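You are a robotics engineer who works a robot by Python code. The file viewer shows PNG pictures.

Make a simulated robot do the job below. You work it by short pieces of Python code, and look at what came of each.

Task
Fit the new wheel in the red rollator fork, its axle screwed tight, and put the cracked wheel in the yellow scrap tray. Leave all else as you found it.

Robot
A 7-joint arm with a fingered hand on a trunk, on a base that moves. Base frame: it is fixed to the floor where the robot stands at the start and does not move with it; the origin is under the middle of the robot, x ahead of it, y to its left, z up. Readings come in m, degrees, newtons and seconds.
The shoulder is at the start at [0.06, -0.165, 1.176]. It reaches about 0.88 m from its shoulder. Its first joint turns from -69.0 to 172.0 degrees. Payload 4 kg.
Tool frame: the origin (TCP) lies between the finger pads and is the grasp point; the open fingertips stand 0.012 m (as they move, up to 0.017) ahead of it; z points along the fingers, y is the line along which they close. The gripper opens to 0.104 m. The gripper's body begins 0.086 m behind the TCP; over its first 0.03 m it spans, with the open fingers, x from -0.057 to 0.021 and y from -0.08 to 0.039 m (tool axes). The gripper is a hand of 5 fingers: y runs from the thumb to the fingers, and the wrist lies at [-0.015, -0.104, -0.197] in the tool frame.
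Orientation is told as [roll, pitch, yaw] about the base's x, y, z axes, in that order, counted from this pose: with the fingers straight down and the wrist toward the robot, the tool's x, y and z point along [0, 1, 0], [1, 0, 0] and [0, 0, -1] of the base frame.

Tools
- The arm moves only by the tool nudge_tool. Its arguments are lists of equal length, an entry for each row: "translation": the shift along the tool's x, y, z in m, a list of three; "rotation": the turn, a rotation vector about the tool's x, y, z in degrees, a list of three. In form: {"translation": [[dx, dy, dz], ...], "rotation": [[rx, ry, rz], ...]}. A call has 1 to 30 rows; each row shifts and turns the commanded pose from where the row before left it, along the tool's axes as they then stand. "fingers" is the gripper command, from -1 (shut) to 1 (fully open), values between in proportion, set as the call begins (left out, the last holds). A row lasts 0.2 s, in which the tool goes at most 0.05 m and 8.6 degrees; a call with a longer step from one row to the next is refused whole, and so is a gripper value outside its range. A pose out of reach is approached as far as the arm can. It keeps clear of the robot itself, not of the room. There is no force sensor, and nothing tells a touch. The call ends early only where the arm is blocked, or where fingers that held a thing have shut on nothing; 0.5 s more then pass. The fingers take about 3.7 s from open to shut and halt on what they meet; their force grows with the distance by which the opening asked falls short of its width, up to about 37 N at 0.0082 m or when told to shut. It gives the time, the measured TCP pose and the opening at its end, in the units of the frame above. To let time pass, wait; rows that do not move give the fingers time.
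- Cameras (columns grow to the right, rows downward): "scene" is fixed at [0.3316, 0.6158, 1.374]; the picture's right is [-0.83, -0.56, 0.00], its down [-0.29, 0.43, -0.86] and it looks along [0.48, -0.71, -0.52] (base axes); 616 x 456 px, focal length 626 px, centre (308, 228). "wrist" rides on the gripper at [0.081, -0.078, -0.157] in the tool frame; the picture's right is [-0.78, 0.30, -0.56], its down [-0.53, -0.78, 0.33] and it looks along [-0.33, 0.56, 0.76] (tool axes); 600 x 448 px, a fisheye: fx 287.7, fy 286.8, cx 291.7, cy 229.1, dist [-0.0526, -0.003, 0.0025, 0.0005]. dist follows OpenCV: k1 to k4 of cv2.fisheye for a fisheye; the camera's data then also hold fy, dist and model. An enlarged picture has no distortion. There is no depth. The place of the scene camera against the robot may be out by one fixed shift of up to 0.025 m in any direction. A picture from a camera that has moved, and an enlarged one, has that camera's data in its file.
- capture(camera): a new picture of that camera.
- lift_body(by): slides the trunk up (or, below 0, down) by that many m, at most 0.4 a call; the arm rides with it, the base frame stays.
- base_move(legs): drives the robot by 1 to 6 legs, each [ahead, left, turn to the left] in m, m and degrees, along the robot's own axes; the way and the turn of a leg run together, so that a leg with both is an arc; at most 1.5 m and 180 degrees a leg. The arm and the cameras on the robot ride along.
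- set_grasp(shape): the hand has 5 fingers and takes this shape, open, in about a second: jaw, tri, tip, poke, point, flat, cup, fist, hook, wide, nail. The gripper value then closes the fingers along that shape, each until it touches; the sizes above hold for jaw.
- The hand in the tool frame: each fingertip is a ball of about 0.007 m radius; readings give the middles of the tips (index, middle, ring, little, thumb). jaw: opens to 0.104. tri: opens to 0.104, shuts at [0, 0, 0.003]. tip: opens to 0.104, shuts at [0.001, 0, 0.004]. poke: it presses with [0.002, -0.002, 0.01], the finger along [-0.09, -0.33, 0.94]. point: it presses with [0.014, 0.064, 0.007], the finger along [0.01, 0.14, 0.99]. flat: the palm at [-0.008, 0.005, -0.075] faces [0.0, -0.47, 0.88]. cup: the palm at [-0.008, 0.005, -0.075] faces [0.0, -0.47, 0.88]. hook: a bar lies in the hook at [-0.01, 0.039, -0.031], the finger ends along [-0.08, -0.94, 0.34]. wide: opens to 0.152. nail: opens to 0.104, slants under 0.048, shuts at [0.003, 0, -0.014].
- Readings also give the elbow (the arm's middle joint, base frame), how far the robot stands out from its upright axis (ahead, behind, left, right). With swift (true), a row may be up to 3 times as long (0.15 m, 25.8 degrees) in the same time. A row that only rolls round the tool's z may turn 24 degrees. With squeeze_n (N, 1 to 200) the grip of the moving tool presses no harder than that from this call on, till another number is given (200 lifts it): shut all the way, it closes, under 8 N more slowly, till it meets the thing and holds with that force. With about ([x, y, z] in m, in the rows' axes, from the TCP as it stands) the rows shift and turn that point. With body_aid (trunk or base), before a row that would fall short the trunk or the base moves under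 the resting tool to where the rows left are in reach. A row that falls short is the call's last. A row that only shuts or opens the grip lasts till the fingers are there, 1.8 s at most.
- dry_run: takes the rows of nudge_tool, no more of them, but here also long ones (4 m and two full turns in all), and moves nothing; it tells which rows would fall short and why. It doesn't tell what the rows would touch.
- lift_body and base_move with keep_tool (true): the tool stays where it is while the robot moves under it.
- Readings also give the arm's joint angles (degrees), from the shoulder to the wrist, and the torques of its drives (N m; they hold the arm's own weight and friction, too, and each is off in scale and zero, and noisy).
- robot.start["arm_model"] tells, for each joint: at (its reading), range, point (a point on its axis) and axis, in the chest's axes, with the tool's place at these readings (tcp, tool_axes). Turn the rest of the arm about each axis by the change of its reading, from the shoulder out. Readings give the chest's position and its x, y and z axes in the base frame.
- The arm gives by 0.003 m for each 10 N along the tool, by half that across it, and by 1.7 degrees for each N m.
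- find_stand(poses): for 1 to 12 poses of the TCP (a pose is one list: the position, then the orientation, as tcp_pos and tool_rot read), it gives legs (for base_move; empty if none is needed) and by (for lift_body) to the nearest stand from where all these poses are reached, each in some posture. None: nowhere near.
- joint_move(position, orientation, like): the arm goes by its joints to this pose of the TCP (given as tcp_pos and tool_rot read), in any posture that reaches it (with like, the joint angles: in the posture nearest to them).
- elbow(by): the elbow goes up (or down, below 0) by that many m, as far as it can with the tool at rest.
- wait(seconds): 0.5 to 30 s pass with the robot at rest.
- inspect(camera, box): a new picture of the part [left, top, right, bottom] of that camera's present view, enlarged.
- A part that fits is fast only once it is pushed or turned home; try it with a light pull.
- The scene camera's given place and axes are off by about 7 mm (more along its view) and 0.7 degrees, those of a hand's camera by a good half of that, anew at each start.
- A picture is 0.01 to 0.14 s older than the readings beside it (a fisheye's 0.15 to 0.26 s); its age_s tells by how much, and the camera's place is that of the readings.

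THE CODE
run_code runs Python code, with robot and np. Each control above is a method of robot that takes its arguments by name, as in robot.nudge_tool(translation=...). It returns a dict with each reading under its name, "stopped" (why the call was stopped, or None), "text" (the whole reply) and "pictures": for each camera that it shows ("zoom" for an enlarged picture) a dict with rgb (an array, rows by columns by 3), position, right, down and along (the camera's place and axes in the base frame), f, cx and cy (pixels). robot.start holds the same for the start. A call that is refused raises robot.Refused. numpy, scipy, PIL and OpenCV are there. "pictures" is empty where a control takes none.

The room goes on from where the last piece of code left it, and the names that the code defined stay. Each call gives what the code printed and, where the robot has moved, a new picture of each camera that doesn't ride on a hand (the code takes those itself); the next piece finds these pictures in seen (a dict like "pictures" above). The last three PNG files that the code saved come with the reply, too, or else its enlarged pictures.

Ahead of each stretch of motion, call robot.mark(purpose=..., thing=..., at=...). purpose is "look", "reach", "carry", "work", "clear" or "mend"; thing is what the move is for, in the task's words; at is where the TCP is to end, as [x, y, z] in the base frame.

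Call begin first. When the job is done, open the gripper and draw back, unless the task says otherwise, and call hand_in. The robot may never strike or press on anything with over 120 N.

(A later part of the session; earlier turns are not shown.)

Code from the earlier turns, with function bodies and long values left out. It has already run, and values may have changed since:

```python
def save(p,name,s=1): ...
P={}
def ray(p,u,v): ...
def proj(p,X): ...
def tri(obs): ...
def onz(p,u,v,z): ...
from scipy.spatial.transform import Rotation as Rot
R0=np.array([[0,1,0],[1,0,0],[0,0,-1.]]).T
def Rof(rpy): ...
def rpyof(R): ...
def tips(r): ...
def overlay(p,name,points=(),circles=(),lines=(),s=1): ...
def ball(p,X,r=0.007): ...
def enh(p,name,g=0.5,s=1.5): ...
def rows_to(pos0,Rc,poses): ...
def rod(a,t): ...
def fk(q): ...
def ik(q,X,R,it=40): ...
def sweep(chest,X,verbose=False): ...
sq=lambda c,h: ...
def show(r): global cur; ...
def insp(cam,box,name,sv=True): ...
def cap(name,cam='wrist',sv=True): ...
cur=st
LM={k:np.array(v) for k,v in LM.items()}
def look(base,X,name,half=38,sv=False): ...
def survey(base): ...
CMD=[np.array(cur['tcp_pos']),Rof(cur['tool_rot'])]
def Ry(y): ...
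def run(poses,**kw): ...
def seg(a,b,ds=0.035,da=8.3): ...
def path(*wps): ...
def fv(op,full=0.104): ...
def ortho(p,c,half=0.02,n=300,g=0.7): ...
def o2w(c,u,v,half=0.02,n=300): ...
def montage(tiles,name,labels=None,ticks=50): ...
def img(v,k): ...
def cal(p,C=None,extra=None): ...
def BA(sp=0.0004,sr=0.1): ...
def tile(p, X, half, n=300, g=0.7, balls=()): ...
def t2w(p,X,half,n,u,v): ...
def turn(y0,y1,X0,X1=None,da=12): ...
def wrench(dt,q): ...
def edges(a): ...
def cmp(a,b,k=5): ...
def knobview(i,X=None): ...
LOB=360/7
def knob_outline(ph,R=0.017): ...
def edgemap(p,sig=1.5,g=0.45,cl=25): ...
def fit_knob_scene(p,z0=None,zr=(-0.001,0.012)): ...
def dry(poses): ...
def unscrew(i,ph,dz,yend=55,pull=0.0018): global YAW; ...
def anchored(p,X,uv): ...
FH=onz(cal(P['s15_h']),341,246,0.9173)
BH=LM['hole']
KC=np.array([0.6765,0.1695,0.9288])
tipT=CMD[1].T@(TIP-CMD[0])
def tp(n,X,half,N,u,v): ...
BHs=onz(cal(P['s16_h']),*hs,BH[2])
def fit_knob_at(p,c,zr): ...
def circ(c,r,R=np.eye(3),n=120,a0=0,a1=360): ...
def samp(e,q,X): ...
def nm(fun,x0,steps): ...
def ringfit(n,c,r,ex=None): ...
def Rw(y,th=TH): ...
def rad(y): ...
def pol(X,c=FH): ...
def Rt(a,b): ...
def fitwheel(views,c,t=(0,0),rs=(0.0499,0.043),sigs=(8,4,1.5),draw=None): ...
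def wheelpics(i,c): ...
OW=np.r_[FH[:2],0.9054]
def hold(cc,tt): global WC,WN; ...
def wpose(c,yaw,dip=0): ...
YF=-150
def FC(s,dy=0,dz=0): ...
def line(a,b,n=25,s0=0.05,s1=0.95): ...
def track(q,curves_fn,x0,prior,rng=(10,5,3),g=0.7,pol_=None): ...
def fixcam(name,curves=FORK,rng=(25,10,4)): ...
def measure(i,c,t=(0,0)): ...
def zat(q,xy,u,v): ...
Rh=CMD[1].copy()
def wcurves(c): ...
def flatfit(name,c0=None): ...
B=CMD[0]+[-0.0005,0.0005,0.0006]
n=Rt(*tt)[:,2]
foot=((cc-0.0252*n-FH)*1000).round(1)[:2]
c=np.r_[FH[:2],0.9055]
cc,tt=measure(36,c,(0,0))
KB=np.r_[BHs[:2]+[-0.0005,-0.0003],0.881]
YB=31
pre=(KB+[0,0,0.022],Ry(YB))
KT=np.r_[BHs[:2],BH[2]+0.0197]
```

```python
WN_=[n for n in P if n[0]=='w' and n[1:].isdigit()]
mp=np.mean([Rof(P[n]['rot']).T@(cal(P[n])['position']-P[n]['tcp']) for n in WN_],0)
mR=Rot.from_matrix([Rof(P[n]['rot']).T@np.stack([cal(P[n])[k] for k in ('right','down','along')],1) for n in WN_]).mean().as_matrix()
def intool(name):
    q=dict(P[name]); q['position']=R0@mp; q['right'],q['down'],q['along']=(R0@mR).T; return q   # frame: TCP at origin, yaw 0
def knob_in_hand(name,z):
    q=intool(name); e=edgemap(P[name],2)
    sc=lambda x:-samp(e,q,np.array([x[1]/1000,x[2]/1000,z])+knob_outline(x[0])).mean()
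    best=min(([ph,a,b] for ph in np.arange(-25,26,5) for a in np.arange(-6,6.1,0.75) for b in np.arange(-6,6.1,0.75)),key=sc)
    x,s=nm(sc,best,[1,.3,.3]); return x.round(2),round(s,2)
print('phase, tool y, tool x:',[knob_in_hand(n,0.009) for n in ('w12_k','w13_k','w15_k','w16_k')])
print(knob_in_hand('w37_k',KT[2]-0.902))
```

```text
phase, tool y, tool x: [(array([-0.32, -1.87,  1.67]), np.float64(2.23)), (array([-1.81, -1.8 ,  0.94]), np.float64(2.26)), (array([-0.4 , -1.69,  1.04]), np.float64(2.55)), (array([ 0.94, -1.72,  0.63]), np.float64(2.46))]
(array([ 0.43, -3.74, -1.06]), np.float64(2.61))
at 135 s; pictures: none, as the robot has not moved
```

```python
KB=KB+[-0.0005,-0.002,0.0005]
run(path((KB,Ry(YB),0.008)))
run([tuple(CMD)],fingers=-1,squeeze_n=11); print(cur['fingertips'])
YI=55; G=FH+[0,0,0.009]-Ry(YI)@tipT
robot.mark(purpose='carry',thing='axle',at=(KC+[0,0,0.005]).tolist())
run(path((KB+[0.0005,0.0005,0.055],Ry(YB),0.01),(np.array([0.80,0.045,0.985]),Ry(31),0.025),(np.array([0.73,0.10,1.0]),Ry(42),0.03),(G+[0.006,-0.008,0.015],Ry(54),0.025),(G,Ry(YI),0.008),(G,Ry(YI)),(G,Ry(YI)))); print(cur['fingertips'])
Xh=FH+[0,0,0.004]
def tippics(i):
    cap(f'w{i}',sv=False); cap(f's{i}','scene',False); look(f's{i}',FH+[0,0,0.03],f's{i}_h',40,True); look(f'w{i}',FH+[0,0,0.005],f'w{i}_h',30); look(f'w{i}',np.array(cur['tcp_pos']),f'w{i}_k',55); look(f's{i}',OW,f's{i}_g',50)
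    montage([[tile(cal(P[n]),Xh,0.015,500,0.8) for n in (f's{i}_h',f'w{i}_h')]],'m1.png')
tippics(38); print(knob_in_hand('w38_k',0.009))
```

```text
t 136.4 pos [0.8153, 0.0379, 0.8801] rot [0.2, 0.0, 31.0] open 0.0481 stop None
  q [98.6, 43.9, -119.4, 92.2, -101.0, 31.6, -154.0] tau [17.59, -0.52, 8.2, 0.67, -0.17, -0.8, -0.27] elbow [0.5081, -0.2252, 1.2064] chest [0.1986, 0.1619, 1.1774]
  err mm [ 0.5  2.5 -1.4] deg [ 0.2  0.1 -0. ]
t 138.1 pos [0.8152, 0.0377, 0.8804] rot [0.0, 0.1, 31.1] open 0.0272 stop None
  q [98.6, 43.9, -119.4, 92.3, -101.0, 31.6, -154.0] tau [17.41, -1.63, 8.21, 0.79, -0.09, -0.83, -0.19] elbow [0.5081, -0.2252, 1.2064] chest [0.1985, 0.1618, 1.1774]
  err mm [ 0.4  2.3 -1.1] deg [-0.1  0.1  0.1]
[[0.0087, 0.0198, 0.0033], [-0.0088, 0.0211, 0.0039], [-0.0236, -0.0077, -0.0598], [-0.0352, -0.0076, -0.0662], [0.0001, -0.0208, 0.0033]]
t 142.7 pos [0.6771, 0.1688, 0.977] rot [-0.1, 0.2, 55.4] open 0.0272 stop None
  q [109.7, 40.9, -113.5, 116.8, -96.7, 39.7, -154.9] tau [16.23, -0.07, 8.52, 0.28, -0.12, -0.76, -0.3] elbow [0.5121, -0.2084, 1.2576] chest [0.1972, 0.1629, 1.1769]
  err mm [ 0.3  0.  -1.5] deg [-0.2  0.   0.4]
[[0.0087, 0.0198, 0.0033], [-0.0088, 0.0211, 0.0039], [-0.0245, -0.0043, -0.0657], [-0.0375, -0.0054, -0.0703], [0.0001, -0.0208, 0.0033]]
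(array([1.57, 0.25, 0.6 ]), np.float64(2.5))
at 143 s; pictures: scene, s38_h.png, m1.png
```

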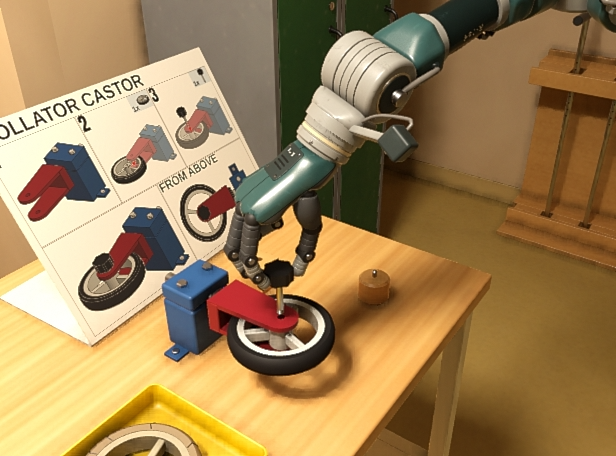

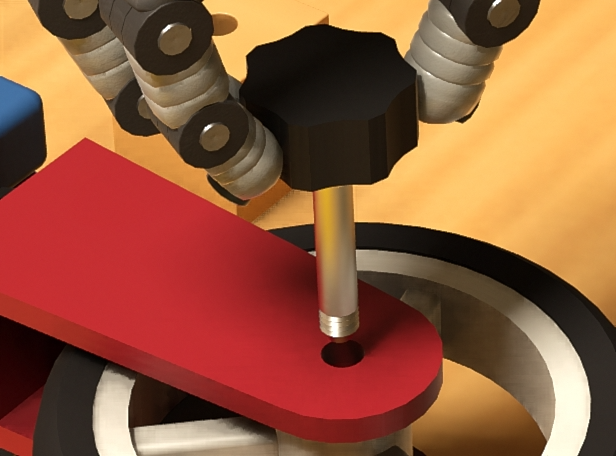

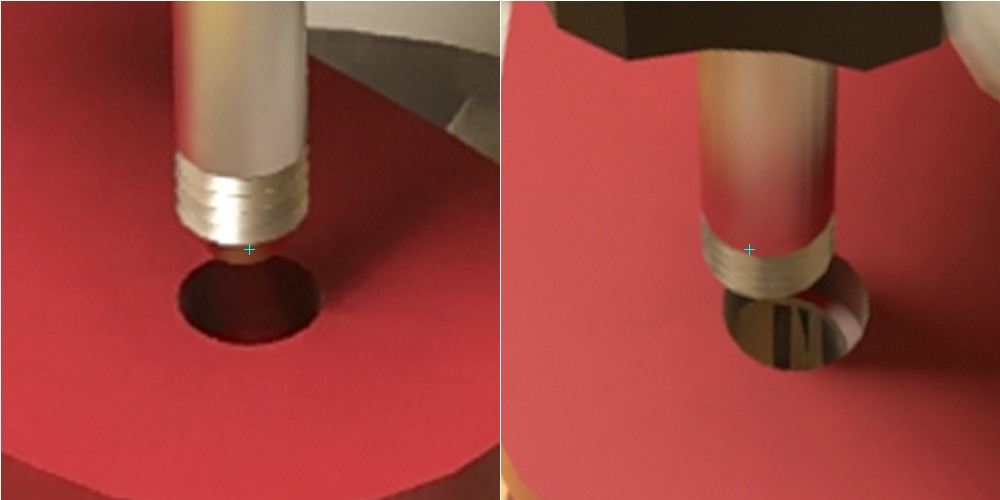

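```python
def tipoff(i,s,w_,hw):
    qw=anchored(P[f'w{i}_h'],FH,tp(f'w{i}_h',Xh,0.015,500,*hw))
    T_,e=tri([(cal(P[f's{i}_h']),*tp(f's{i}_h',Xh,0.015,500,*s)),(qw,*tp(f'w{i}_h',Xh,0.015,500,*w_))]); print('tip rel hole',((T_-FH)*1000).round(2),e); return T_-FH
o=tipoff(38,(243,207),(268,243),(296.5,307))
A=CMD[0]-np.r_[o[:2]*0.9,0.0015]
run(path((A,Ry(YI)),(A-[0,0,0.002],Ry(YI)),(A-[0,0,0.002],Ry(YI)),(A-[0,0,0.002],Ry(YI))))
tippics(39)
```

```text
anchor shift mm [0.9 3.  0.7]
tip rel hole [-0.7   1.68  8.68] [0.0001, 0.0001]
t 143.6 pos [0.6774, 0.1679, 0.9743] rot [-0.1, 0.2, 55.4] open 0.0272 stop None
  q [109.4, 41.1, -113.6, 116.7, -96.9, 39.6, -155.1] tau [14.85, -1.7, 8.37, 0.33, -0.24, -0.74, -0.21] elbow [0.5108, -0.2091, 1.2572] chest [0.1972, 0.1629, 1.1769]
  err mm [-0.1  0.6 -0.7] deg [-0.2  0.   0.4]
at 144 s; pictures: scene, s39_h.png, m1.png
```

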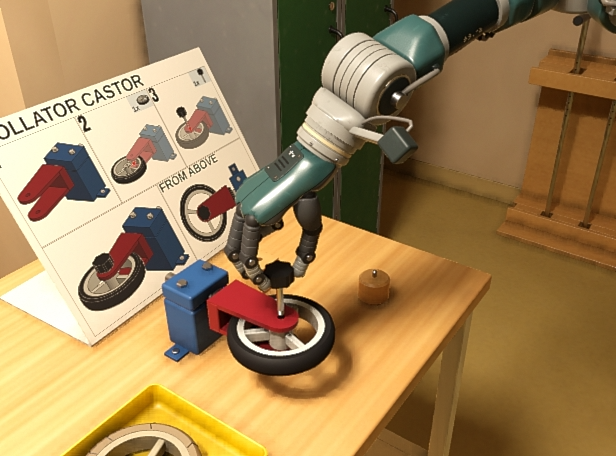

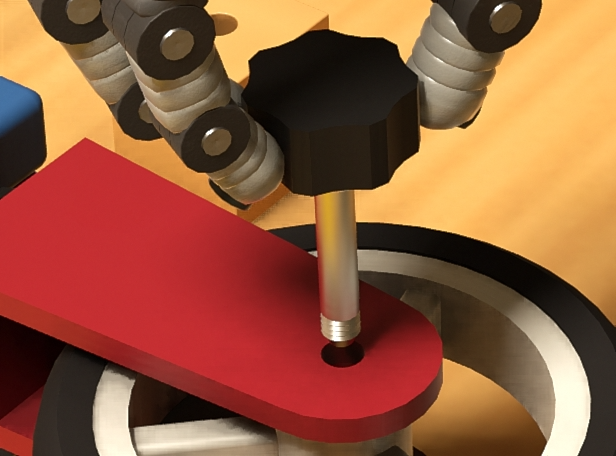

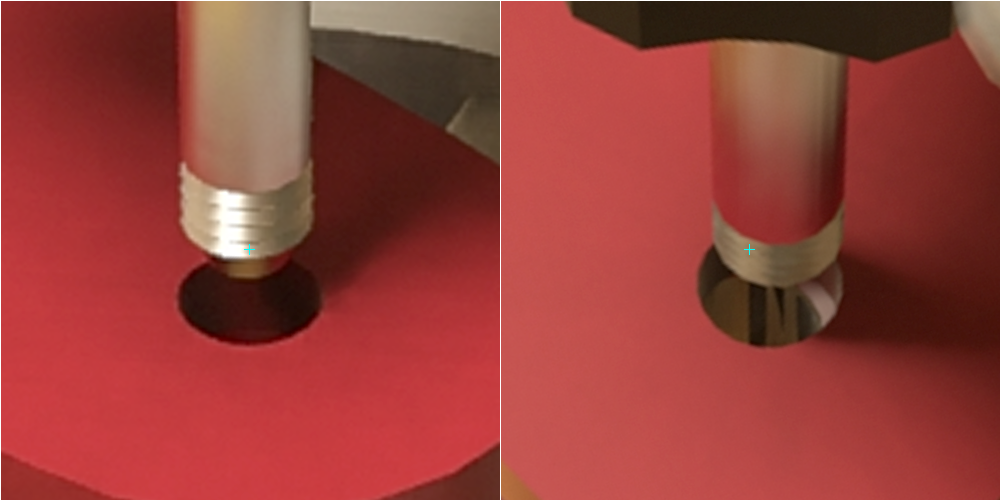

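```python
o=tipoff(39,(248,220),(277,231),(270.5,283))
print(fit_knob_scene(P['s39_h'],zr=(0.04,0.052)))
A=CMD[0]+[0,0.0003,-0.018]
run(path((A,Ry(YI),0.003),(A,Ry(YI)))); print(cur['fingertips'])
tippics(40); print(fit_knob_scene(P['s40_h'],zr=(0.022,0.045)),flatfit('s40_g'),knob_in_hand('w40_k',0.009))
```

```text
anchor shift mm [-0.1  1.3  0.1]
tip rel hole [ 0.41 -0.3   5.83] [0.0001, 0.0001]
(array([ 5.69, 46.8 , -1.11]), np.float64(2.95))
t 145.3 pos [0.6761, 0.1677, 0.9568] rot [-0.1, 0.1, 55.4] open 0.0272 stop None
  q [107.2, 40.9, -114.5, 116.8, -100.5, 38.3, -153.4] tau [15.34, -1.13, 8.13, 0.4, -0.25, -0.72, -0.21] elbow [0.5171, -0.2119, 1.2479] chest [0.1972, 0.1629, 1.1769]
  err mm [-1.4  0.1 -0.2] deg [-0.1 -0.   0.4]
[[0.0087, 0.0198, 0.0033], [-0.0088, 0.0211, 0.0039], [-0.0245, -0.0043, -0.0657], [-0.0375, -0.0054, -0.0703], [0.0014, -0.0205, 0.0033]]
(array([ 5.06, 28.22, -0.19]), np.float64(2.76)) (array([-0.17,  0.99]), 117) (array([0.57, 0.17, 0.74]), np.float64(2.49))
at 145 s; pictures: scene, s40_h.png, m1.png
```

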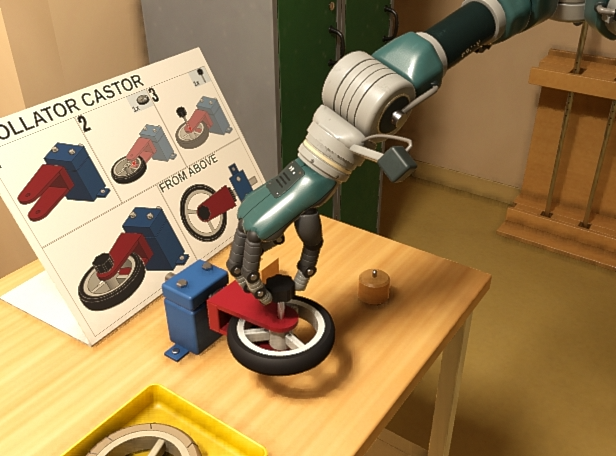

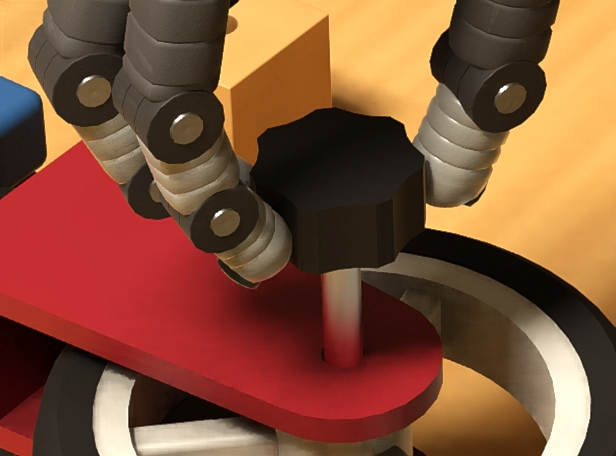

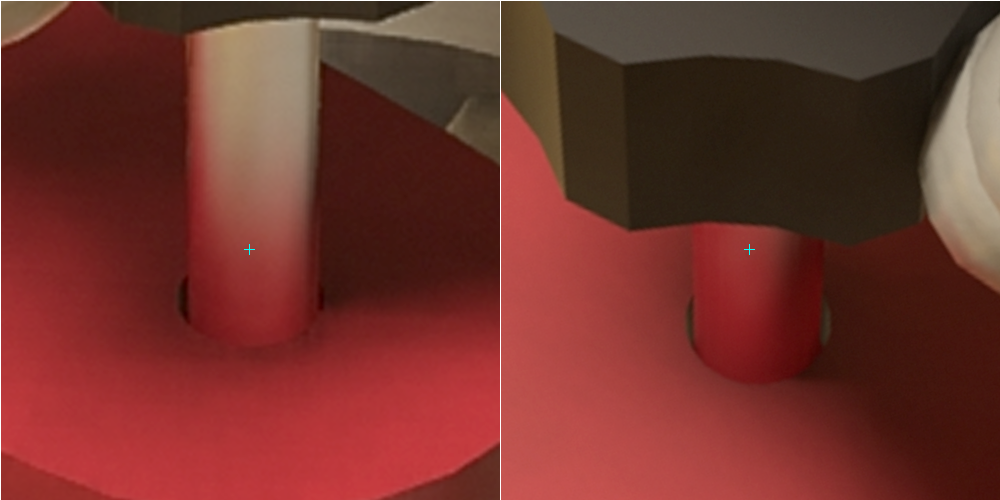

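```python
A=CMD[0]+[0,0.0001,-0.018]; B=A+[0,0,-0.0065]
run(path((A,Ry(YI),0.005),(B,Ry(YI),0.002),(B,Ry(YI)))); print(cur['fingertips'])
knobview(41); look('s41',OW,'s41_g',50); print(fit_knob_scene(P['s41_k'],zr=(0.0,0.015)),flatfit('s41_g'),knob_in_hand('w41_k',0.009))
```

```text
t 147.4 pos [0.6758, 0.1685, 0.9335] rot [-0.2, 0.1, 55.3] open 0.0276 stop None
  q [105.1, 40.0, -116.4, 116.2, -104.9, 36.1, -151.0] tau [14.66, -1.51, 7.56, 0.86, -0.12, -0.75, -0.26] elbow [0.5202, -0.2047, 1.2393] chest [0.1968, 0.1624, 1.1771]
  err mm [-1.7  0.8  1. ] deg [-0.2 -0.1  0.3]
[[0.0087, 0.0198, 0.0033], [-0.009, 0.0193, 0.0033], [-0.0245, -0.0043, -0.0657], [-0.0375, -0.0054, -0.0703], [0.0011, -0.0222, 0.0033]]
(array([ 4.52,  5.08, -0.2 ]), np.float64(2.82)) (array([-0.18,  0.87]), 102) (array([ 0.42, -0.22,  0.56]), np.float64(2.41))
at 147 s; pictures: scene, k41.png
```

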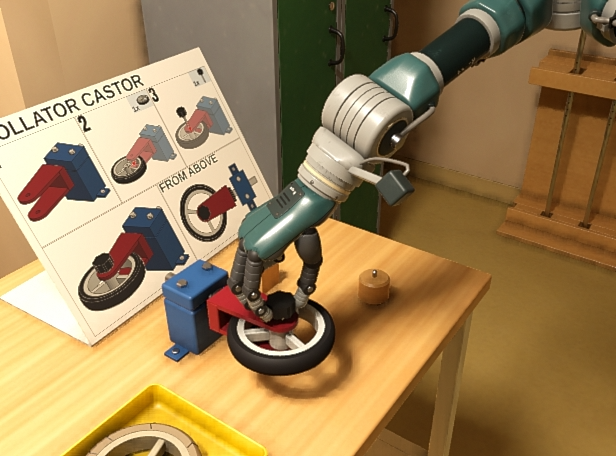

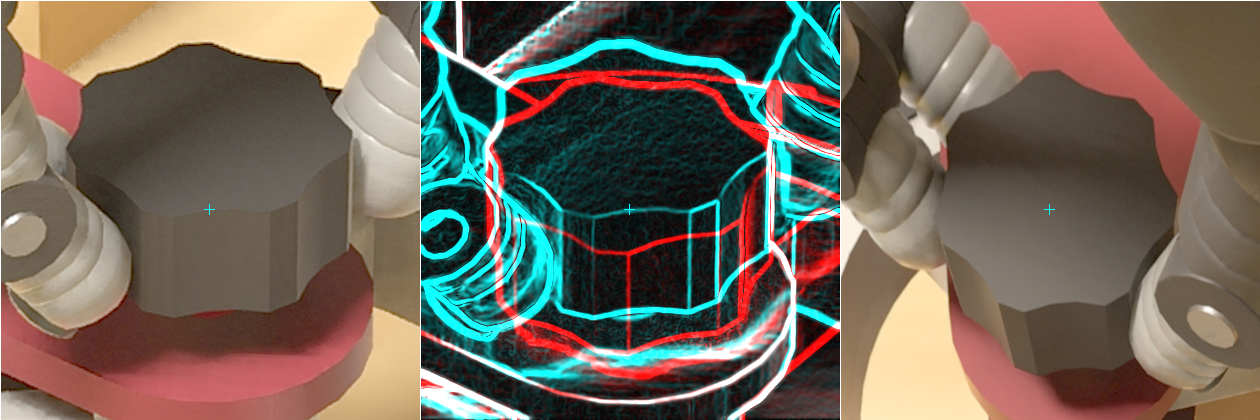

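```python
robot.mark(purpose='work',thing='axle',at=KC.tolist())
A=CMD[0].copy(); Mid=np.r_[0.6768,0.169,A[2]-0.0003]; B=np.r_[0.6765,0.1693,A[2]-0.0011]
run(turn(55,-23,A,Mid,da=13)+turn(-23,-254,Mid,B,da=13)); YAW=-254; print(cur['fingertips'])
knobview(42); print(fit_knob_scene(P['s42_k'],zr=(0.0,0.008)),knob_in_hand('w42_k',0.009))
```

```text
t 152.6 pos [0.6762, 0.1686, 0.9312] rot [0.4, -0.2, 105.6] open 0.0276 stop None
  q [103.6, 33.3, -116.7, 96.1, -44.1, 49.2, 113.8] tau [16.4, -2.28, 8.0, 2.46, 1.14, -0.27, -0.1] elbow [0.5406, -0.1693, 1.2357] chest [0.1981, 0.1623, 1.1769]
  err mm [-0.3 -0.7 -0.2] deg [ 0.1  0.4 -0.4]
[[0.0085, 0.0192, 0.0027], [-0.009, 0.0193, 0.0033], [-0.0245, -0.0043, -0.0657], [-0.0375, -0.0054, -0.0703], [-0.0001, -0.0221, 0.0019]]
(array([ 7.5 ,  4.18, -0.2 ]), np.float64(2.1)) (array([ 3.84, -0.77,  0.38]), np.float64(2.27))
at 153 s; pictures: scene, k42.png
```

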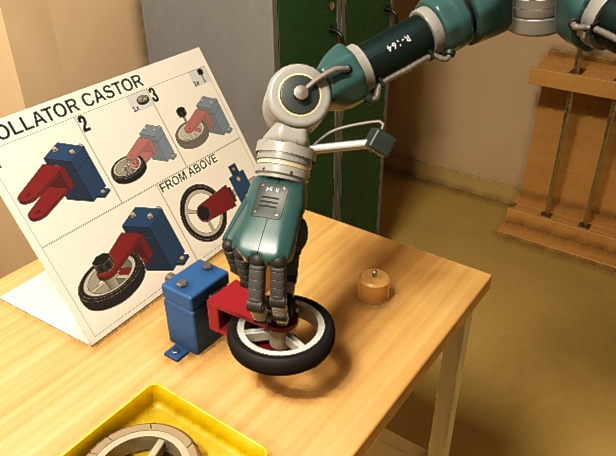

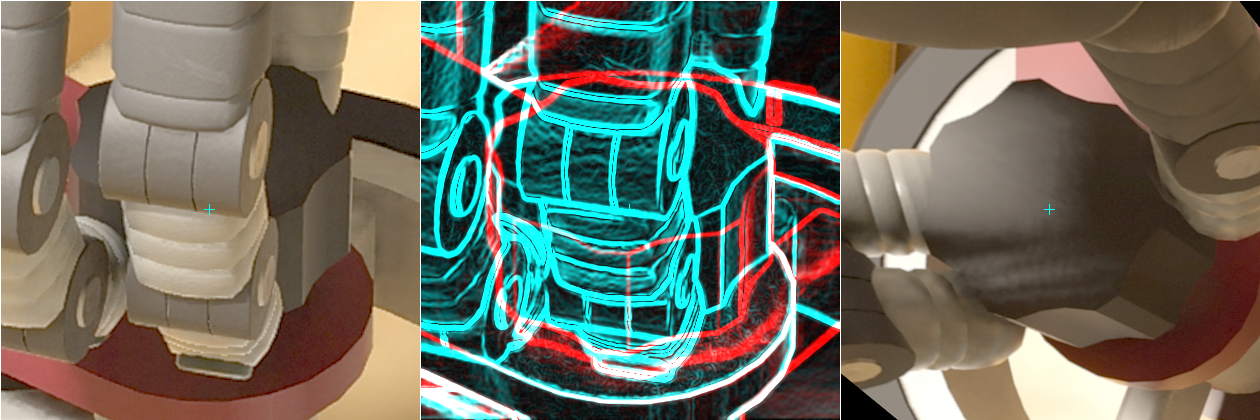

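```python
KS=np.array([0.6765,0.1693,0.9288])
def regrip(i,ph,dz,sq=10,near=40):
    global YAW
    ys=min([ph+k*LOB for k in range(-8,3) if ph+k*LOB<61],key=lambda y:abs(y-near)); A=KS+[0,0,dz]
    t=dry(turn(YAW,ys,CMD[0],A,da=23)); assert t.startswith('every'),t
    run([tuple(CMD)],fingers=fv(0.048))
    run(turn(YAW,ys,CMD[0],A,da=20)); YAW=ys
    run([tuple(CMD)],fingers=-1,squeeze_n=sq); print(cur['fingertips'])
    knobview(i); f=fit_knob_scene(P[f's{i}_k'],zr=(-0.001,0.006)); print('regripped at',round(ys,1),'knob',f); return f[0]
def screw(i,deg,da=13,push=0.0003):
    global YAW
    A=CMD[0].copy(); run(turn(YAW,YAW-deg,A,A-[0,0,0.00125*deg/360+push],da=da)); YAW-=deg; print(cur['fingertips'])
    knobview(i); f=fit_knob_scene(P[f's{i}_k'],zr=(-0.001,0.006)); h=knob_in_hand(f'w{i}_k',0.009); print('yaw',round(YAW,1),'knob',f,'in hand',h); return f[0],h[0]
g=regrip(43,7.0,0.0041)
f,h=screw(44,314)
ph=(YAW+h[0])%LOB; print(ph)
g=regrip(45,ph,g[1]/1000-0.0011)
f,h=screw(46,312)
```

```text
t 154.1 pos [0.6743, 0.1698, 0.9315] rot [0.1, -0.2, 106.2] open 0.0479 stop None
  q [103.5, 33.4, -116.7, 96.4, -44.3, 49.1, 113.4] tau [17.48, -0.02, 8.14, 0.6, 0.51, -0.33, -0.32] elbow [0.5406, -0.1693, 1.2357] chest [0.1988, 0.1631, 1.1769]
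  err mm [-2.2  0.5  0.1] deg [0.2 0.2 0.2]
t 158.7 pos [0.6752, 0.1691, 0.9332] rot [0.0, -0.2, 58.6] open 0.0476 stop None
  q [124.0, 27.5, -141.4, 115.4, -94.6, 13.6, -150.8] tau [14.51, -0.3, 6.23, -0.09, -0.11, -0.8, -0.16] elbow [0.5193, -0.1452, 1.3329] chest [0.1985, 0.1632, 1.1771]
  err mm [-1.3 -0.2  0.3] deg [ 0.2 -0.1  0.2]
t 160.4 pos [0.6747, 0.1691, 0.9331] rot [0.0, -0.1, 58.5] open 0.027 stop None
  q [124.0, 27.5, -141.4, 115.5, -94.9, 13.6, -150.6] tau [15.56, -0.46, 6.78, -1.81, -0.12, -0.88, -0.21] elbow [0.5193, -0.1452, 1.3329] chest [0.1985, 0.1632, 1.177]
  err mm [-1.8 -0.2  0.2] deg [ 0.1 -0.1  0.1]
[[0.0095, 0.0196, 0.0045], [-0.0089, 0.0194, 0.0037], [-0.0254, -0.0067, -0.0601], [-0.0363, -0.007, -0.0661], [0.0, -0.0214, 0.0033]]
regripped at 58.4 knob (array([ 7.73,  4.  , -0.19]), np.float64(2.69))
t 166.1 pos [0.6749, 0.1684, 0.9316] rot [0.5, 0.1, 104.4] open 0.0276 stop None
  q [102.0, 34.2, -114.4, 96.9, -47.6, 49.5, 117.3] tau [14.96, -2.58, 7.71, 2.47, 0.96, -0.28, -0.14] elbow [0.5405, -0.1736, 1.2268] chest [0.1978, 0.1618, 1.1758]
  err mm [-1.6 -0.9  0.1] deg [-0.2  0.5 -0. ]
[[0.0087, 0.0183, 0.0032], [-0.0087, 0.0191, 0.0042], [-0.025, -0.0044, -0.0652], [-0.0363, -0.0053, -0.0715], [-0.0018, -0.0238, 0.0027]]
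yaw -255.6 knob (array([ 4.23,  3.25, -0.2 ]), np.float64(2.12)) in hand (array([ 3.55, -1.93, -1.37]), np.float64(2.26))
5.121428571428609
t 168.2 pos [0.6765, 0.1694, 0.9298] rot [0.0, 0.0, 104.7] open 0.0485 stop None
  q [101.7, 34.3, -114.4, 96.8, -47.7, 49.3, 116.5] tau [16.61, -0.34, 8.72, 0.71, 0.52, -0.29, -0.26] elbow [0.5419, -0.1759, 1.2251] chest [0.1971, 0.1625, 1.1765]
  err mm [ 0.   0.1 -1.7] deg [0.  0.  0.3]
t 172.0 pos [0.6762, 0.1683, 0.9309] rot [-0.2, 0.0, 57.1] open 0.0485 stop None
  q [123.1, 28.1, -140.4, 115.9, -100.8, 15.2, -144.3] tau [15.33, -0.24, 6.16, -0.55, -0.08, -0.8, -0.27] elbow [0.5176, -0.1494, 1.3335] chest [0.1965, 0.1633, 1.1771]
  err mm [-0.3 -1.  -0.8] deg [-0.1 -0.2  0.5]
t 173.9 pos [0.676, 0.1679, 0.9304] rot [-0.1, 0.1, 56.9] open 0.0267 stop None
  q [123.0, 28.1, -140.3, 115.9, -100.8, 15.4, -144.0] tau [15.66, -0.36, 6.58, -0.19, -0.02, -0.65, -0.22] elbow [0.5194, -0.1494, 1.3311] chest [0.1966, 0.163, 1.1771]
  err mm [-0.5 -1.4 -1.3] deg [-0.1 -0.   0.4]
[[0.0092, 0.0198, 0.0039], [-0.0087, 0.0211, 0.0043], [-0.0254, -0.0062, -0.0596], [-0.0363, -0.0077, -0.066], [0.0001, -0.0222, 0.0032]]
regripped at 56.6 knob (array([ 4.33,  2.95, -0.17]), np.float64(2.67))
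t 179.2 pos [0.6761, 0.1674, 0.9289] rot [0.2, 0.2, 104.7] open 0.0263 stop None
  q [102.3, 33.8, -115.2, 96.6, -47.0, 49.0, 116.4] tau [17.6, -1.64, 9.57, 0.85, 0.69, -1.42, -0.21] elbow [0.5417, -0.1737, 1.2292] chest [0.1964, 0.161, 1.1755]
  err mm [-0.4 -1.9 -1.4] deg [-0.2  0.1  0.1]
[[0.0096, 0.0183, 0.0033], [-0.0087, 0.0209, 0.003], [-0.0255, -0.0042, -0.0642], [-0.0374, -0.006, -0.0697], [-0.001, -0.0216, 0.0028]]
yaw -255.4 knob (array([ 5.45,  2.01, -0.22]), np.float64(2.23)) in hand (array([ 2.52, -0.48, -0.75]), np.float64(2.32))
at 179 s; pictures: scene, k44.png, k45.png, k46.png
```

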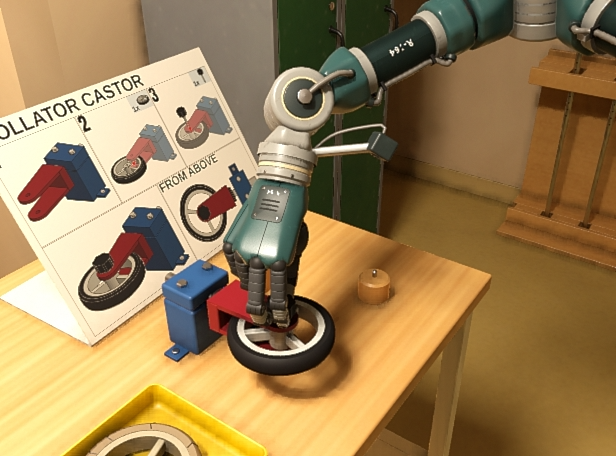

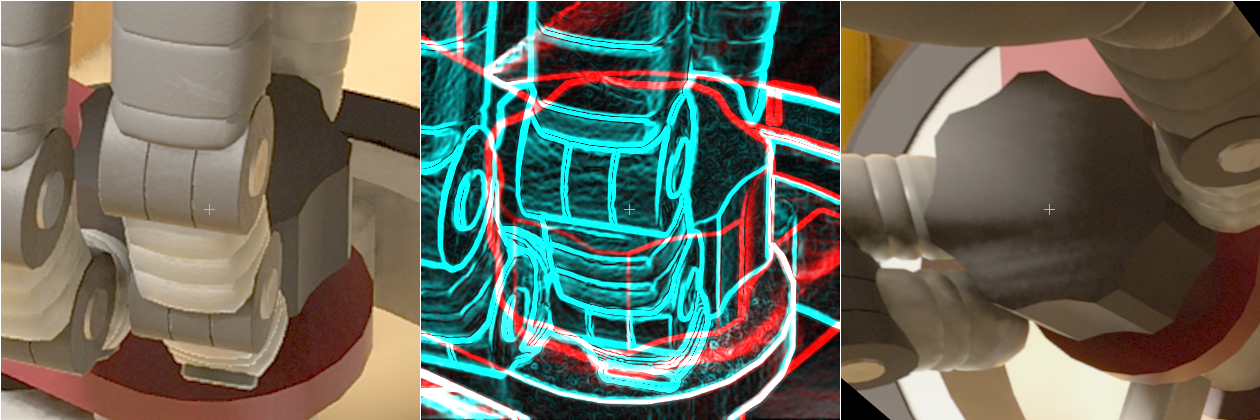

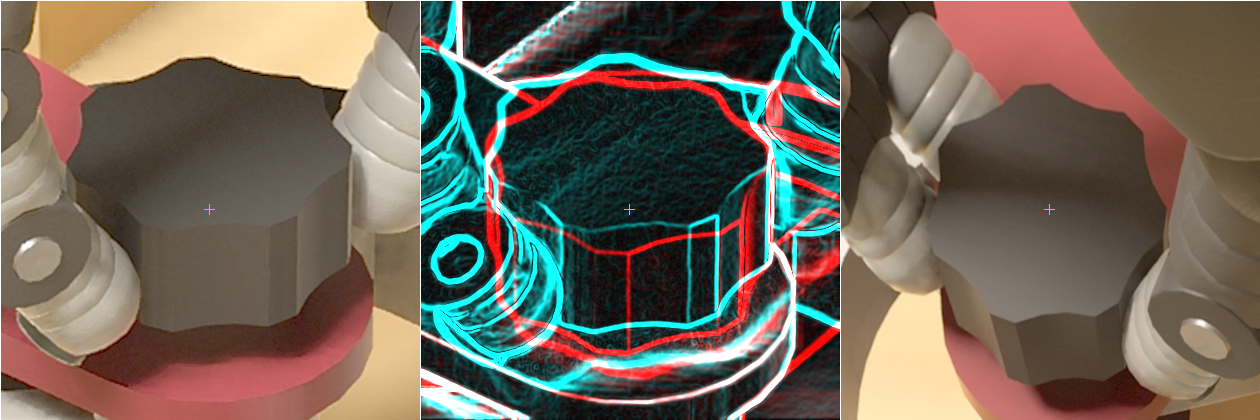

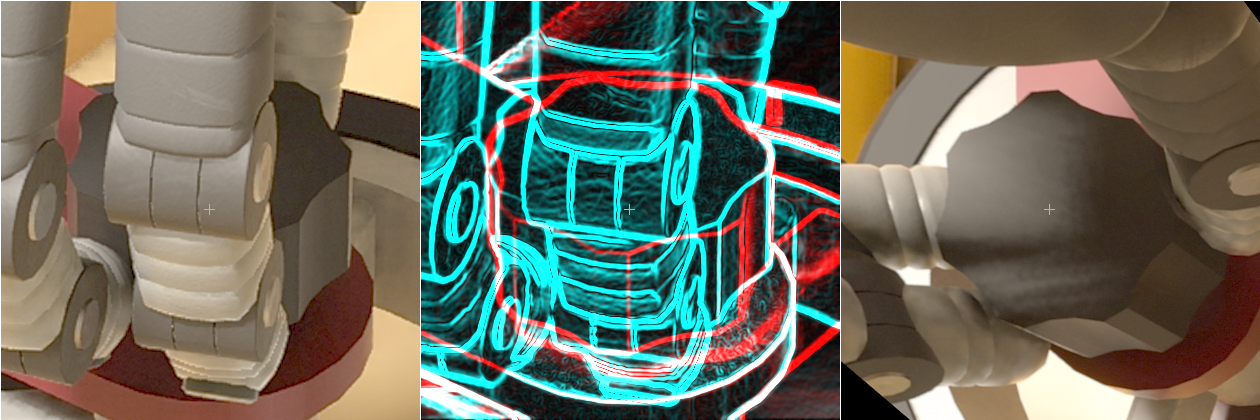

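```python
g=regrip(47,4.8,0.0019)
f,h=screw(48,311)
```

```text
t 180.9 pos [0.6753, 0.1686, 0.9267] rot [0.1, 0.1, 104.8] open 0.0481 stop None
  q [102.1, 34.0, -115.2, 96.6, -47.0, 49.0, 116.1] tau [17.21, -0.39, 7.75, 0.11, 0.41, -0.22, -0.23] elbow [0.542, -0.1762, 1.2292] chest [0.197, 0.163, 1.1757]
  err mm [-1.2 -0.7 -3.6] deg [-0.1  0.1  0.2]
t 185.5 pos [0.6757, 0.1686, 0.9265] rot [-0.1, 0.3, 56.5] open 0.0481 stop None
  q [122.6, 27.7, -140.3, 115.6, -102.4, 15.6, -142.2] tau [15.69, -0.51, 6.54, -0.77, -0.2, -0.62, -0.19] elbow [0.5234, -0.1465, 1.3279] chest [0.1957, 0.1627, 1.1767]
  err mm [-0.8 -0.7 -4.2] deg [-0.3  0.1  0.3]
t 187.2 pos [0.6753, 0.1682, 0.9263] rot [-0.1, 0.3, 56.5] open 0.0274 stop None
  q [122.6, 27.8, -140.3, 115.7, -102.4, 15.6, -142.2] tau [15.81, -1.26, 6.86, -1.08, -0.18, -0.8, -0.27] elbow [0.5234, -0.1465, 1.3279] chest [0.1955, 0.1626, 1.1766]
  err mm [-1.2 -1.1 -4.4] deg [-0.3  0.1  0.3]
[[0.0089, 0.0193, 0.0041], [-0.0095, 0.0196, 0.0024], [-0.0251, -0.0068, -0.0601], [-0.0362, -0.0068, -0.0646], [0.0005, -0.0218, 0.003]]
regripped at 56.2 knob (array([ 5.35,  1.93, -0.2 ]), np.float64(2.49))
t 192.5 pos [0.6752, 0.1693, 0.9263] rot [0.1, -0.1, 105.3] open 0.0266 stop None
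  q [100.8, 34.2, -113.9, 96.6, -48.3, 49.5, 116.4] tau [16.9, -2.22, 8.59, 1.88, 1.07, -0.29, -0.22] elbow [0.5418, -0.1743, 1.2236] chest [0.1978, 0.1615, 1.1778]
  err mm [-1.3  0.  -3. ] deg [0.1 0.1 0.1]
[[0.0093, 0.0179, 0.0048], [-0.0094, 0.0195, 0.0025], [-0.0247, -0.0047, -0.0661], [-0.0373, -0.0051, -0.0708], [-0.0006, -0.0237, 0.0024]]
yaw -254.8 knob (array([ 8.26,  0.73, -0.28]), np.float64(2.27)) in hand (array([ 5.75, -0.28, -2.2 ]), np.float64(2.18))
at 192 s; pictures: scene, k47.png, k48.png
```

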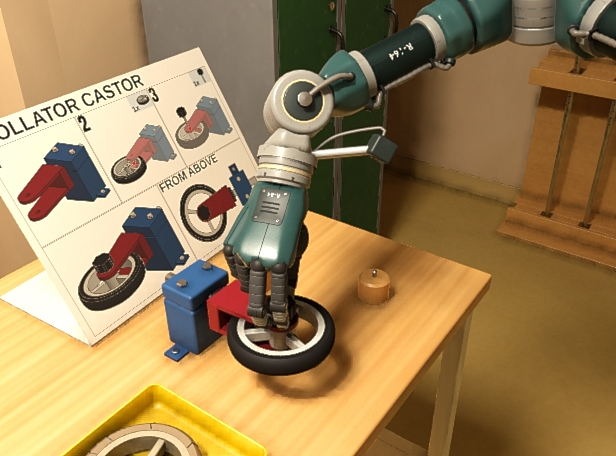

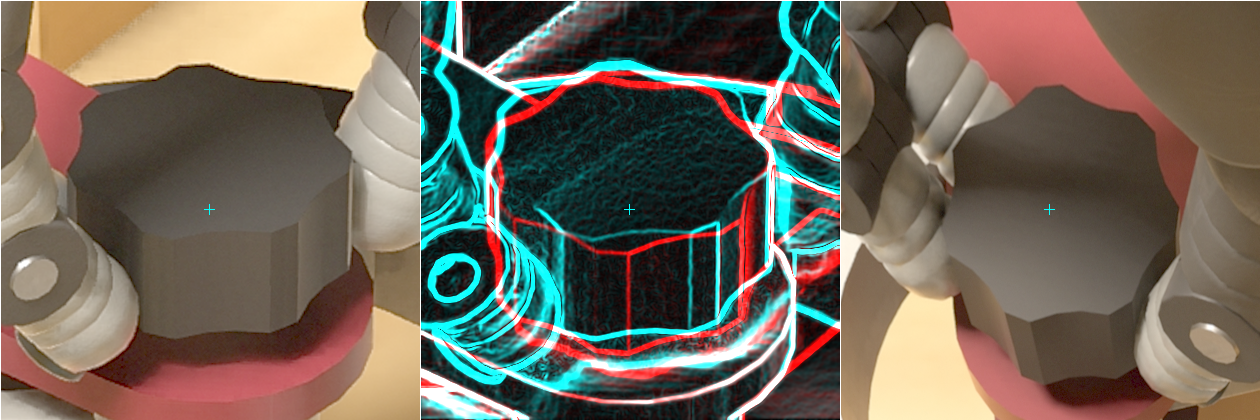

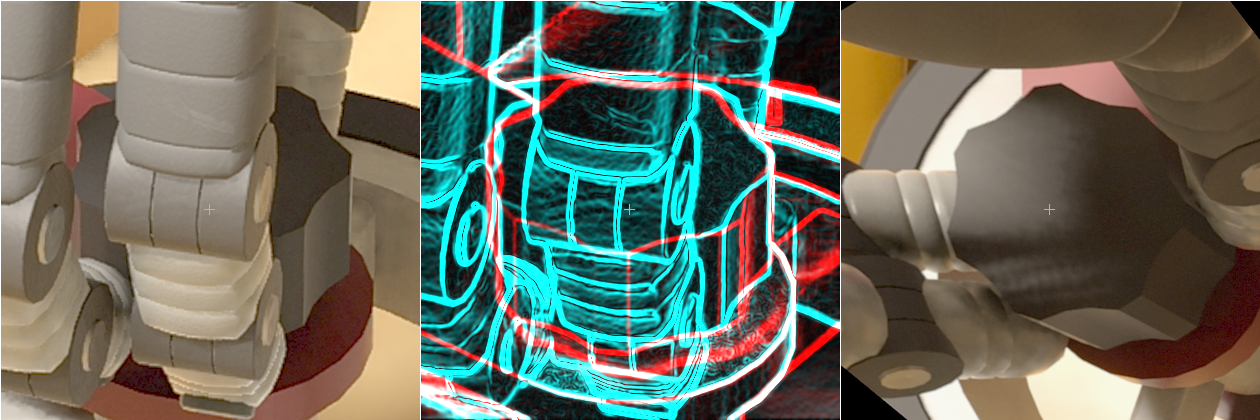

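```python
CMD[0]=CMD[0]+[-0.001,-0.0005,-0.0032]
g=regrip(49,8.2,0.0008,sq=18,near=8)
f,h=screw(50,200,da=12,push=0)
```

```text
t 194.6 pos [0.6753, 0.1694, 0.9251] rot [0.1, 0.1, 105.4] open 0.0478 stop None
  q [100.7, 34.2, -113.9, 96.5, -48.3, 49.7, 116.1] tau [16.87, -1.2, 7.95, 0.79, 0.61, -0.28, -0.28] elbow [0.5418, -0.1743, 1.2236] chest [0.1978, 0.1632, 1.1781]
  err mm [-0.2  0.6 -1. ] deg [-0.1  0.1  0.2]
t 197.8 pos [0.6769, 0.1694, 0.9275] rot [-0.4, 0.2, 8.5] open 0.0478 stop None
  q [112.2, 26.4, -123.6, 122.6, -127.0, 61.4, -78.5] tau [15.45, 0.16, 7.59, -0.04, -0.63, 0.22, -0.26] elbow [0.5464, -0.138, 1.2833] chest [0.1974, 0.163, 1.1758]
  err mm [ 0.4  0.1 -2.1] deg [-0.4  0.1  0.3]
t 199.5 pos [0.6768, 0.1684, 0.9286] rot [-0.2, 0.2, 8.3] open 0.0261 stop None
  q [112.2, 26.5, -123.5, 122.6, -126.9, 61.5, -78.3] tau [15.51, -1.07, 6.93, 0.56, -0.54, 0.01, -0.17] elbow [0.5463, -0.1378, 1.2837] chest [0.1978, 0.1632, 1.1758]
  err mm [ 0.3 -0.9 -1. ] deg [-0.2  0.2  0.1]
[[0.0084, 0.0195, 0.0038], [-0.0077, 0.0188, 0.0038], [-0.0251, -0.006, -0.0608], [-0.0363, -0.008, -0.0662], [-0.0004, -0.0225, 0.0031]]
regripped at 8.2 knob (array([ 7.55,  0.87, -0.2 ]), np.float64(2.6))
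t 203.3 pos [0.6775, 0.1676, 0.9271] rot [0.5, -0.2, 168.6] open 0.0258 stop None
  q [97.8, 15.5, -111.9, 73.3, -43.6, 90.9, 61.4] tau [20.84, -1.63, 9.02, 0.42, 1.41, -0.63, -0.3] elbow [0.5864, -0.0732, 1.211] chest [0.1983, 0.1623, 1.1768]
  err mm [ 1.  -1.7 -1.8] deg [-0.4  0.3  0.4]
[[0.0084, 0.0195, 0.0038], [-0.0074, 0.0201, 0.0046], [-0.0247, -0.0044, -0.066], [-0.0362, -0.0068, -0.0702], [-0.0015, -0.0201, 0.0016]]
yaw -191.8 knob (array([24.75,  0.67, -0.67]), np.float64(1.84)) in hand (array([ 1.12, -0.04,  0.61]), np.float64(2.32))
at 203 s; pictures: scene, k49.png, k50.png
```

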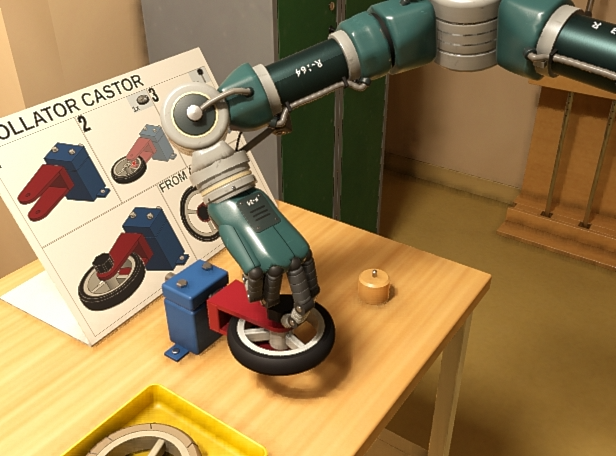

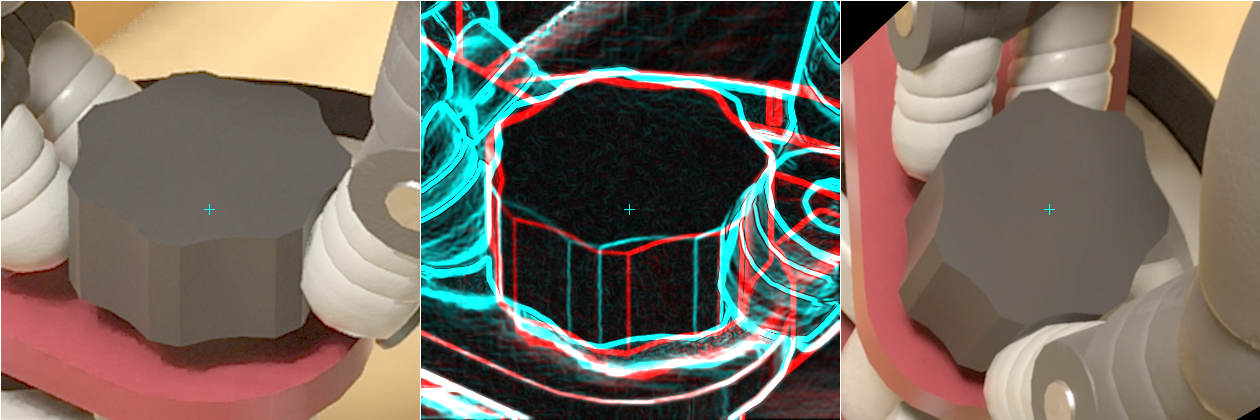

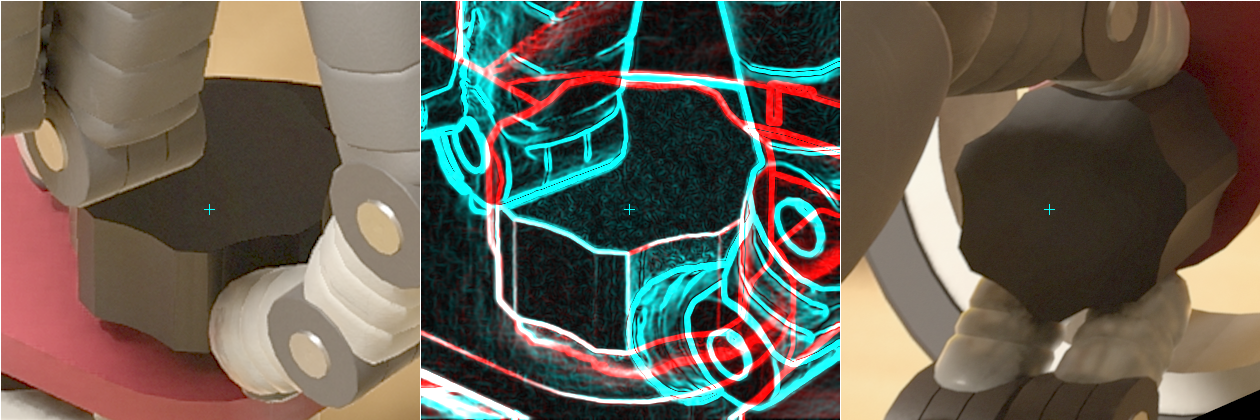

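```python
f,h=screw(51,22,da=4,push=0)
print(fit_knob_scene(P['s51_k'],zr=(-0.0003,0.0004)))
```

```text
t 205.5 pos [0.6776, 0.1703, 0.928] rot [0.2, -0.3, 146.9] open 0.0243 stop None
  q [98.4, 22.1, -112.0, 79.4, -40.5, 78.4, 77.5] tau [20.23, 0.9, 7.78, 0.47, 0.73, 0.64, 0.01] elbow [0.575, -0.1098, 1.2147] chest [0.1994, 0.1639, 1.1756]
  err mm [ 1.1  1.  -0.8] deg [-0.   0.4  0.7]
[[0.0084, 0.0195, 0.0038], [-0.0087, 0.018, 0.0045], [-0.0247, -0.0044, -0.066], [-0.0362, -0.0068, -0.0702], [-0.0021, -0.0223, 0.0028]]
yaw -213.8 knob (array([10.19,  0.35, -0.19]), np.float64(2.2)) in hand (array([18.06, -0.97,  3.05]), np.float64(2.35))
(array([10.2 ,  0.35, -0.19]), np.float64(2.2))
at 206 s; pictures: scene, k51.png
```

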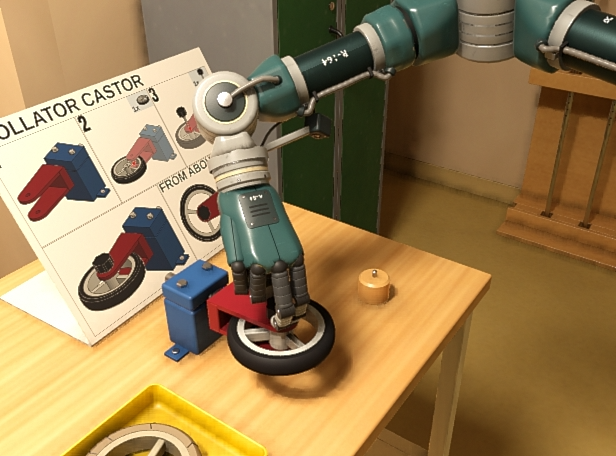

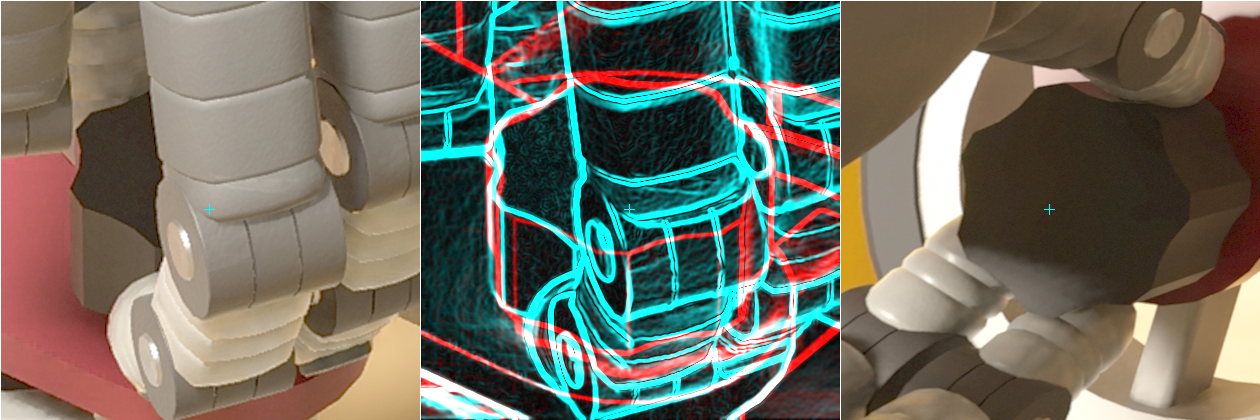

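```python
A=CMD[0].copy()
run([tuple(CMD)]*2+turn(YAW,YAW-14,A,da=3),fingers=-1,squeeze_n=32); YAW-=14; print(cur['fingertips'])
knobview(52); h=knob_in_hand('w52_k',0.009); print(fit_knob_scene(P['s52_k'],zr=(-0.0003,0.0004)),h,(cur['tool_rot'][2]+h[0][0])%LOB)
```

```text
t 207.4 pos [0.6774, 0.1685, 0.929] rot [0.3, -0.3, 133.1] open 0.0186 stop None
  q [99.5, 26.2, -113.0, 84.3, -40.0, 69.3, 88.4] tau [17.88, 0.43, 6.4, 0.76, 0.63, 0.68, 0.21] elbow [0.5649, -0.1328, 1.2189] chest [0.1991, 0.1636, 1.1756]
  err mm [ 0.9 -0.8  0.2] deg [0.  0.4 0.9]
[[0.0086, 0.0183, 0.0031], [-0.0107, 0.0154, 0.0039], [-0.0247, -0.0044, -0.066], [-0.0375, -0.006, -0.0713], [-0.0055, -0.0197, 0.0023]]
(array([39.72,  0.19, -1.14]), np.float64(1.77)) (array([23.69, -0.93,  1.54]), np.float64(2.33)) 2.5042857142857002
at 207 s; pictures: scene, k52.png
```

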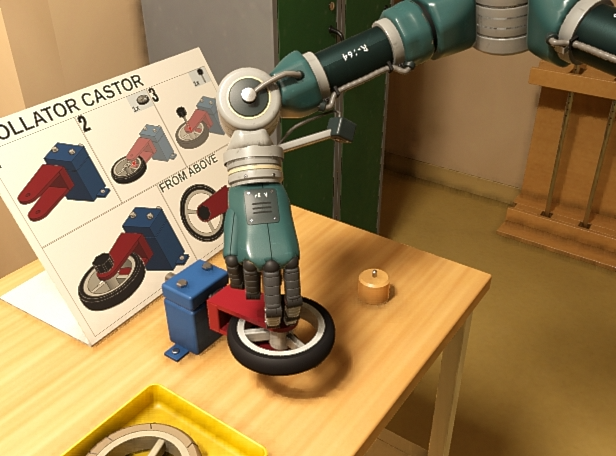

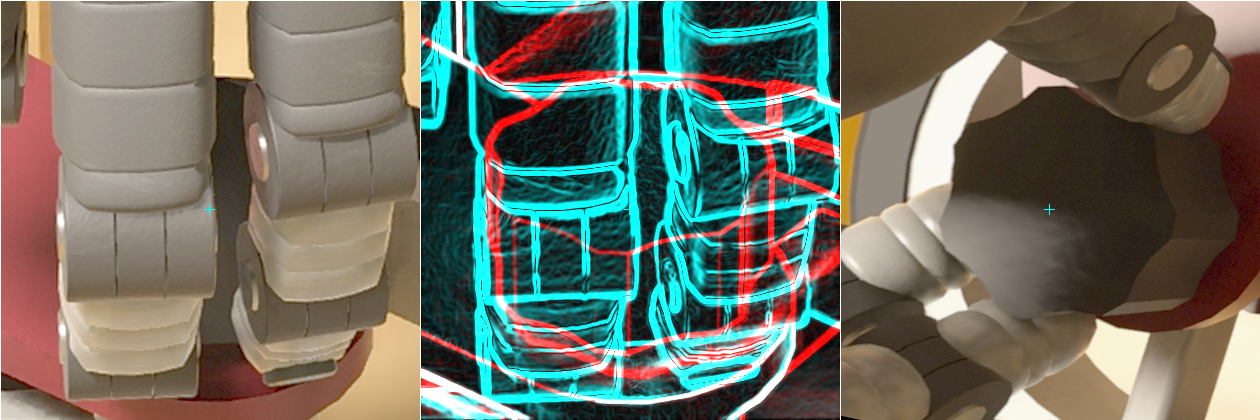

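```python
A=CMD[0].copy()
run([tuple(CMD)]+turn(YAW,YAW-12,A,da=3),fingers=-1,squeeze_n=37); YAW-=12; print(cur['fingertips'])
knobview(53); h=knob_in_hand('w53_k',0.009); print(h,(cur['tool_rot'][2]+h[0][0])%LOB)
```

```text
t 208.7 pos [0.6784, 0.1725, 0.9289] rot [-0.2, -0.1, 120.5] open 0.0176 stop None
  q [102.0, 29.3, -115.8, 89.8, -39.8, 58.9, 98.1] tau [17.24, 1.43, 5.73, 0.73, 0.5, 2.08, 0.05] elbow [0.554, -0.1486, 1.2315] chest [0.1988, 0.1646, 1.1761]
  err mm [1.9 3.2 0.1] deg [ 0.2 -0.1  0.3]
[[0.0074, 0.0181, 0.0041], [-0.0071, 0.0156, 0.0033], [-0.0247, -0.0044, -0.066], [-0.0375, -0.006, -0.0713], [-0.009, -0.0188, 0.0015]]
(array([-14.88,  -2.62,   4.77]), np.float64(2.35)) 2.7628571428571433
at 209 s; pictures: scene, k53.png
```

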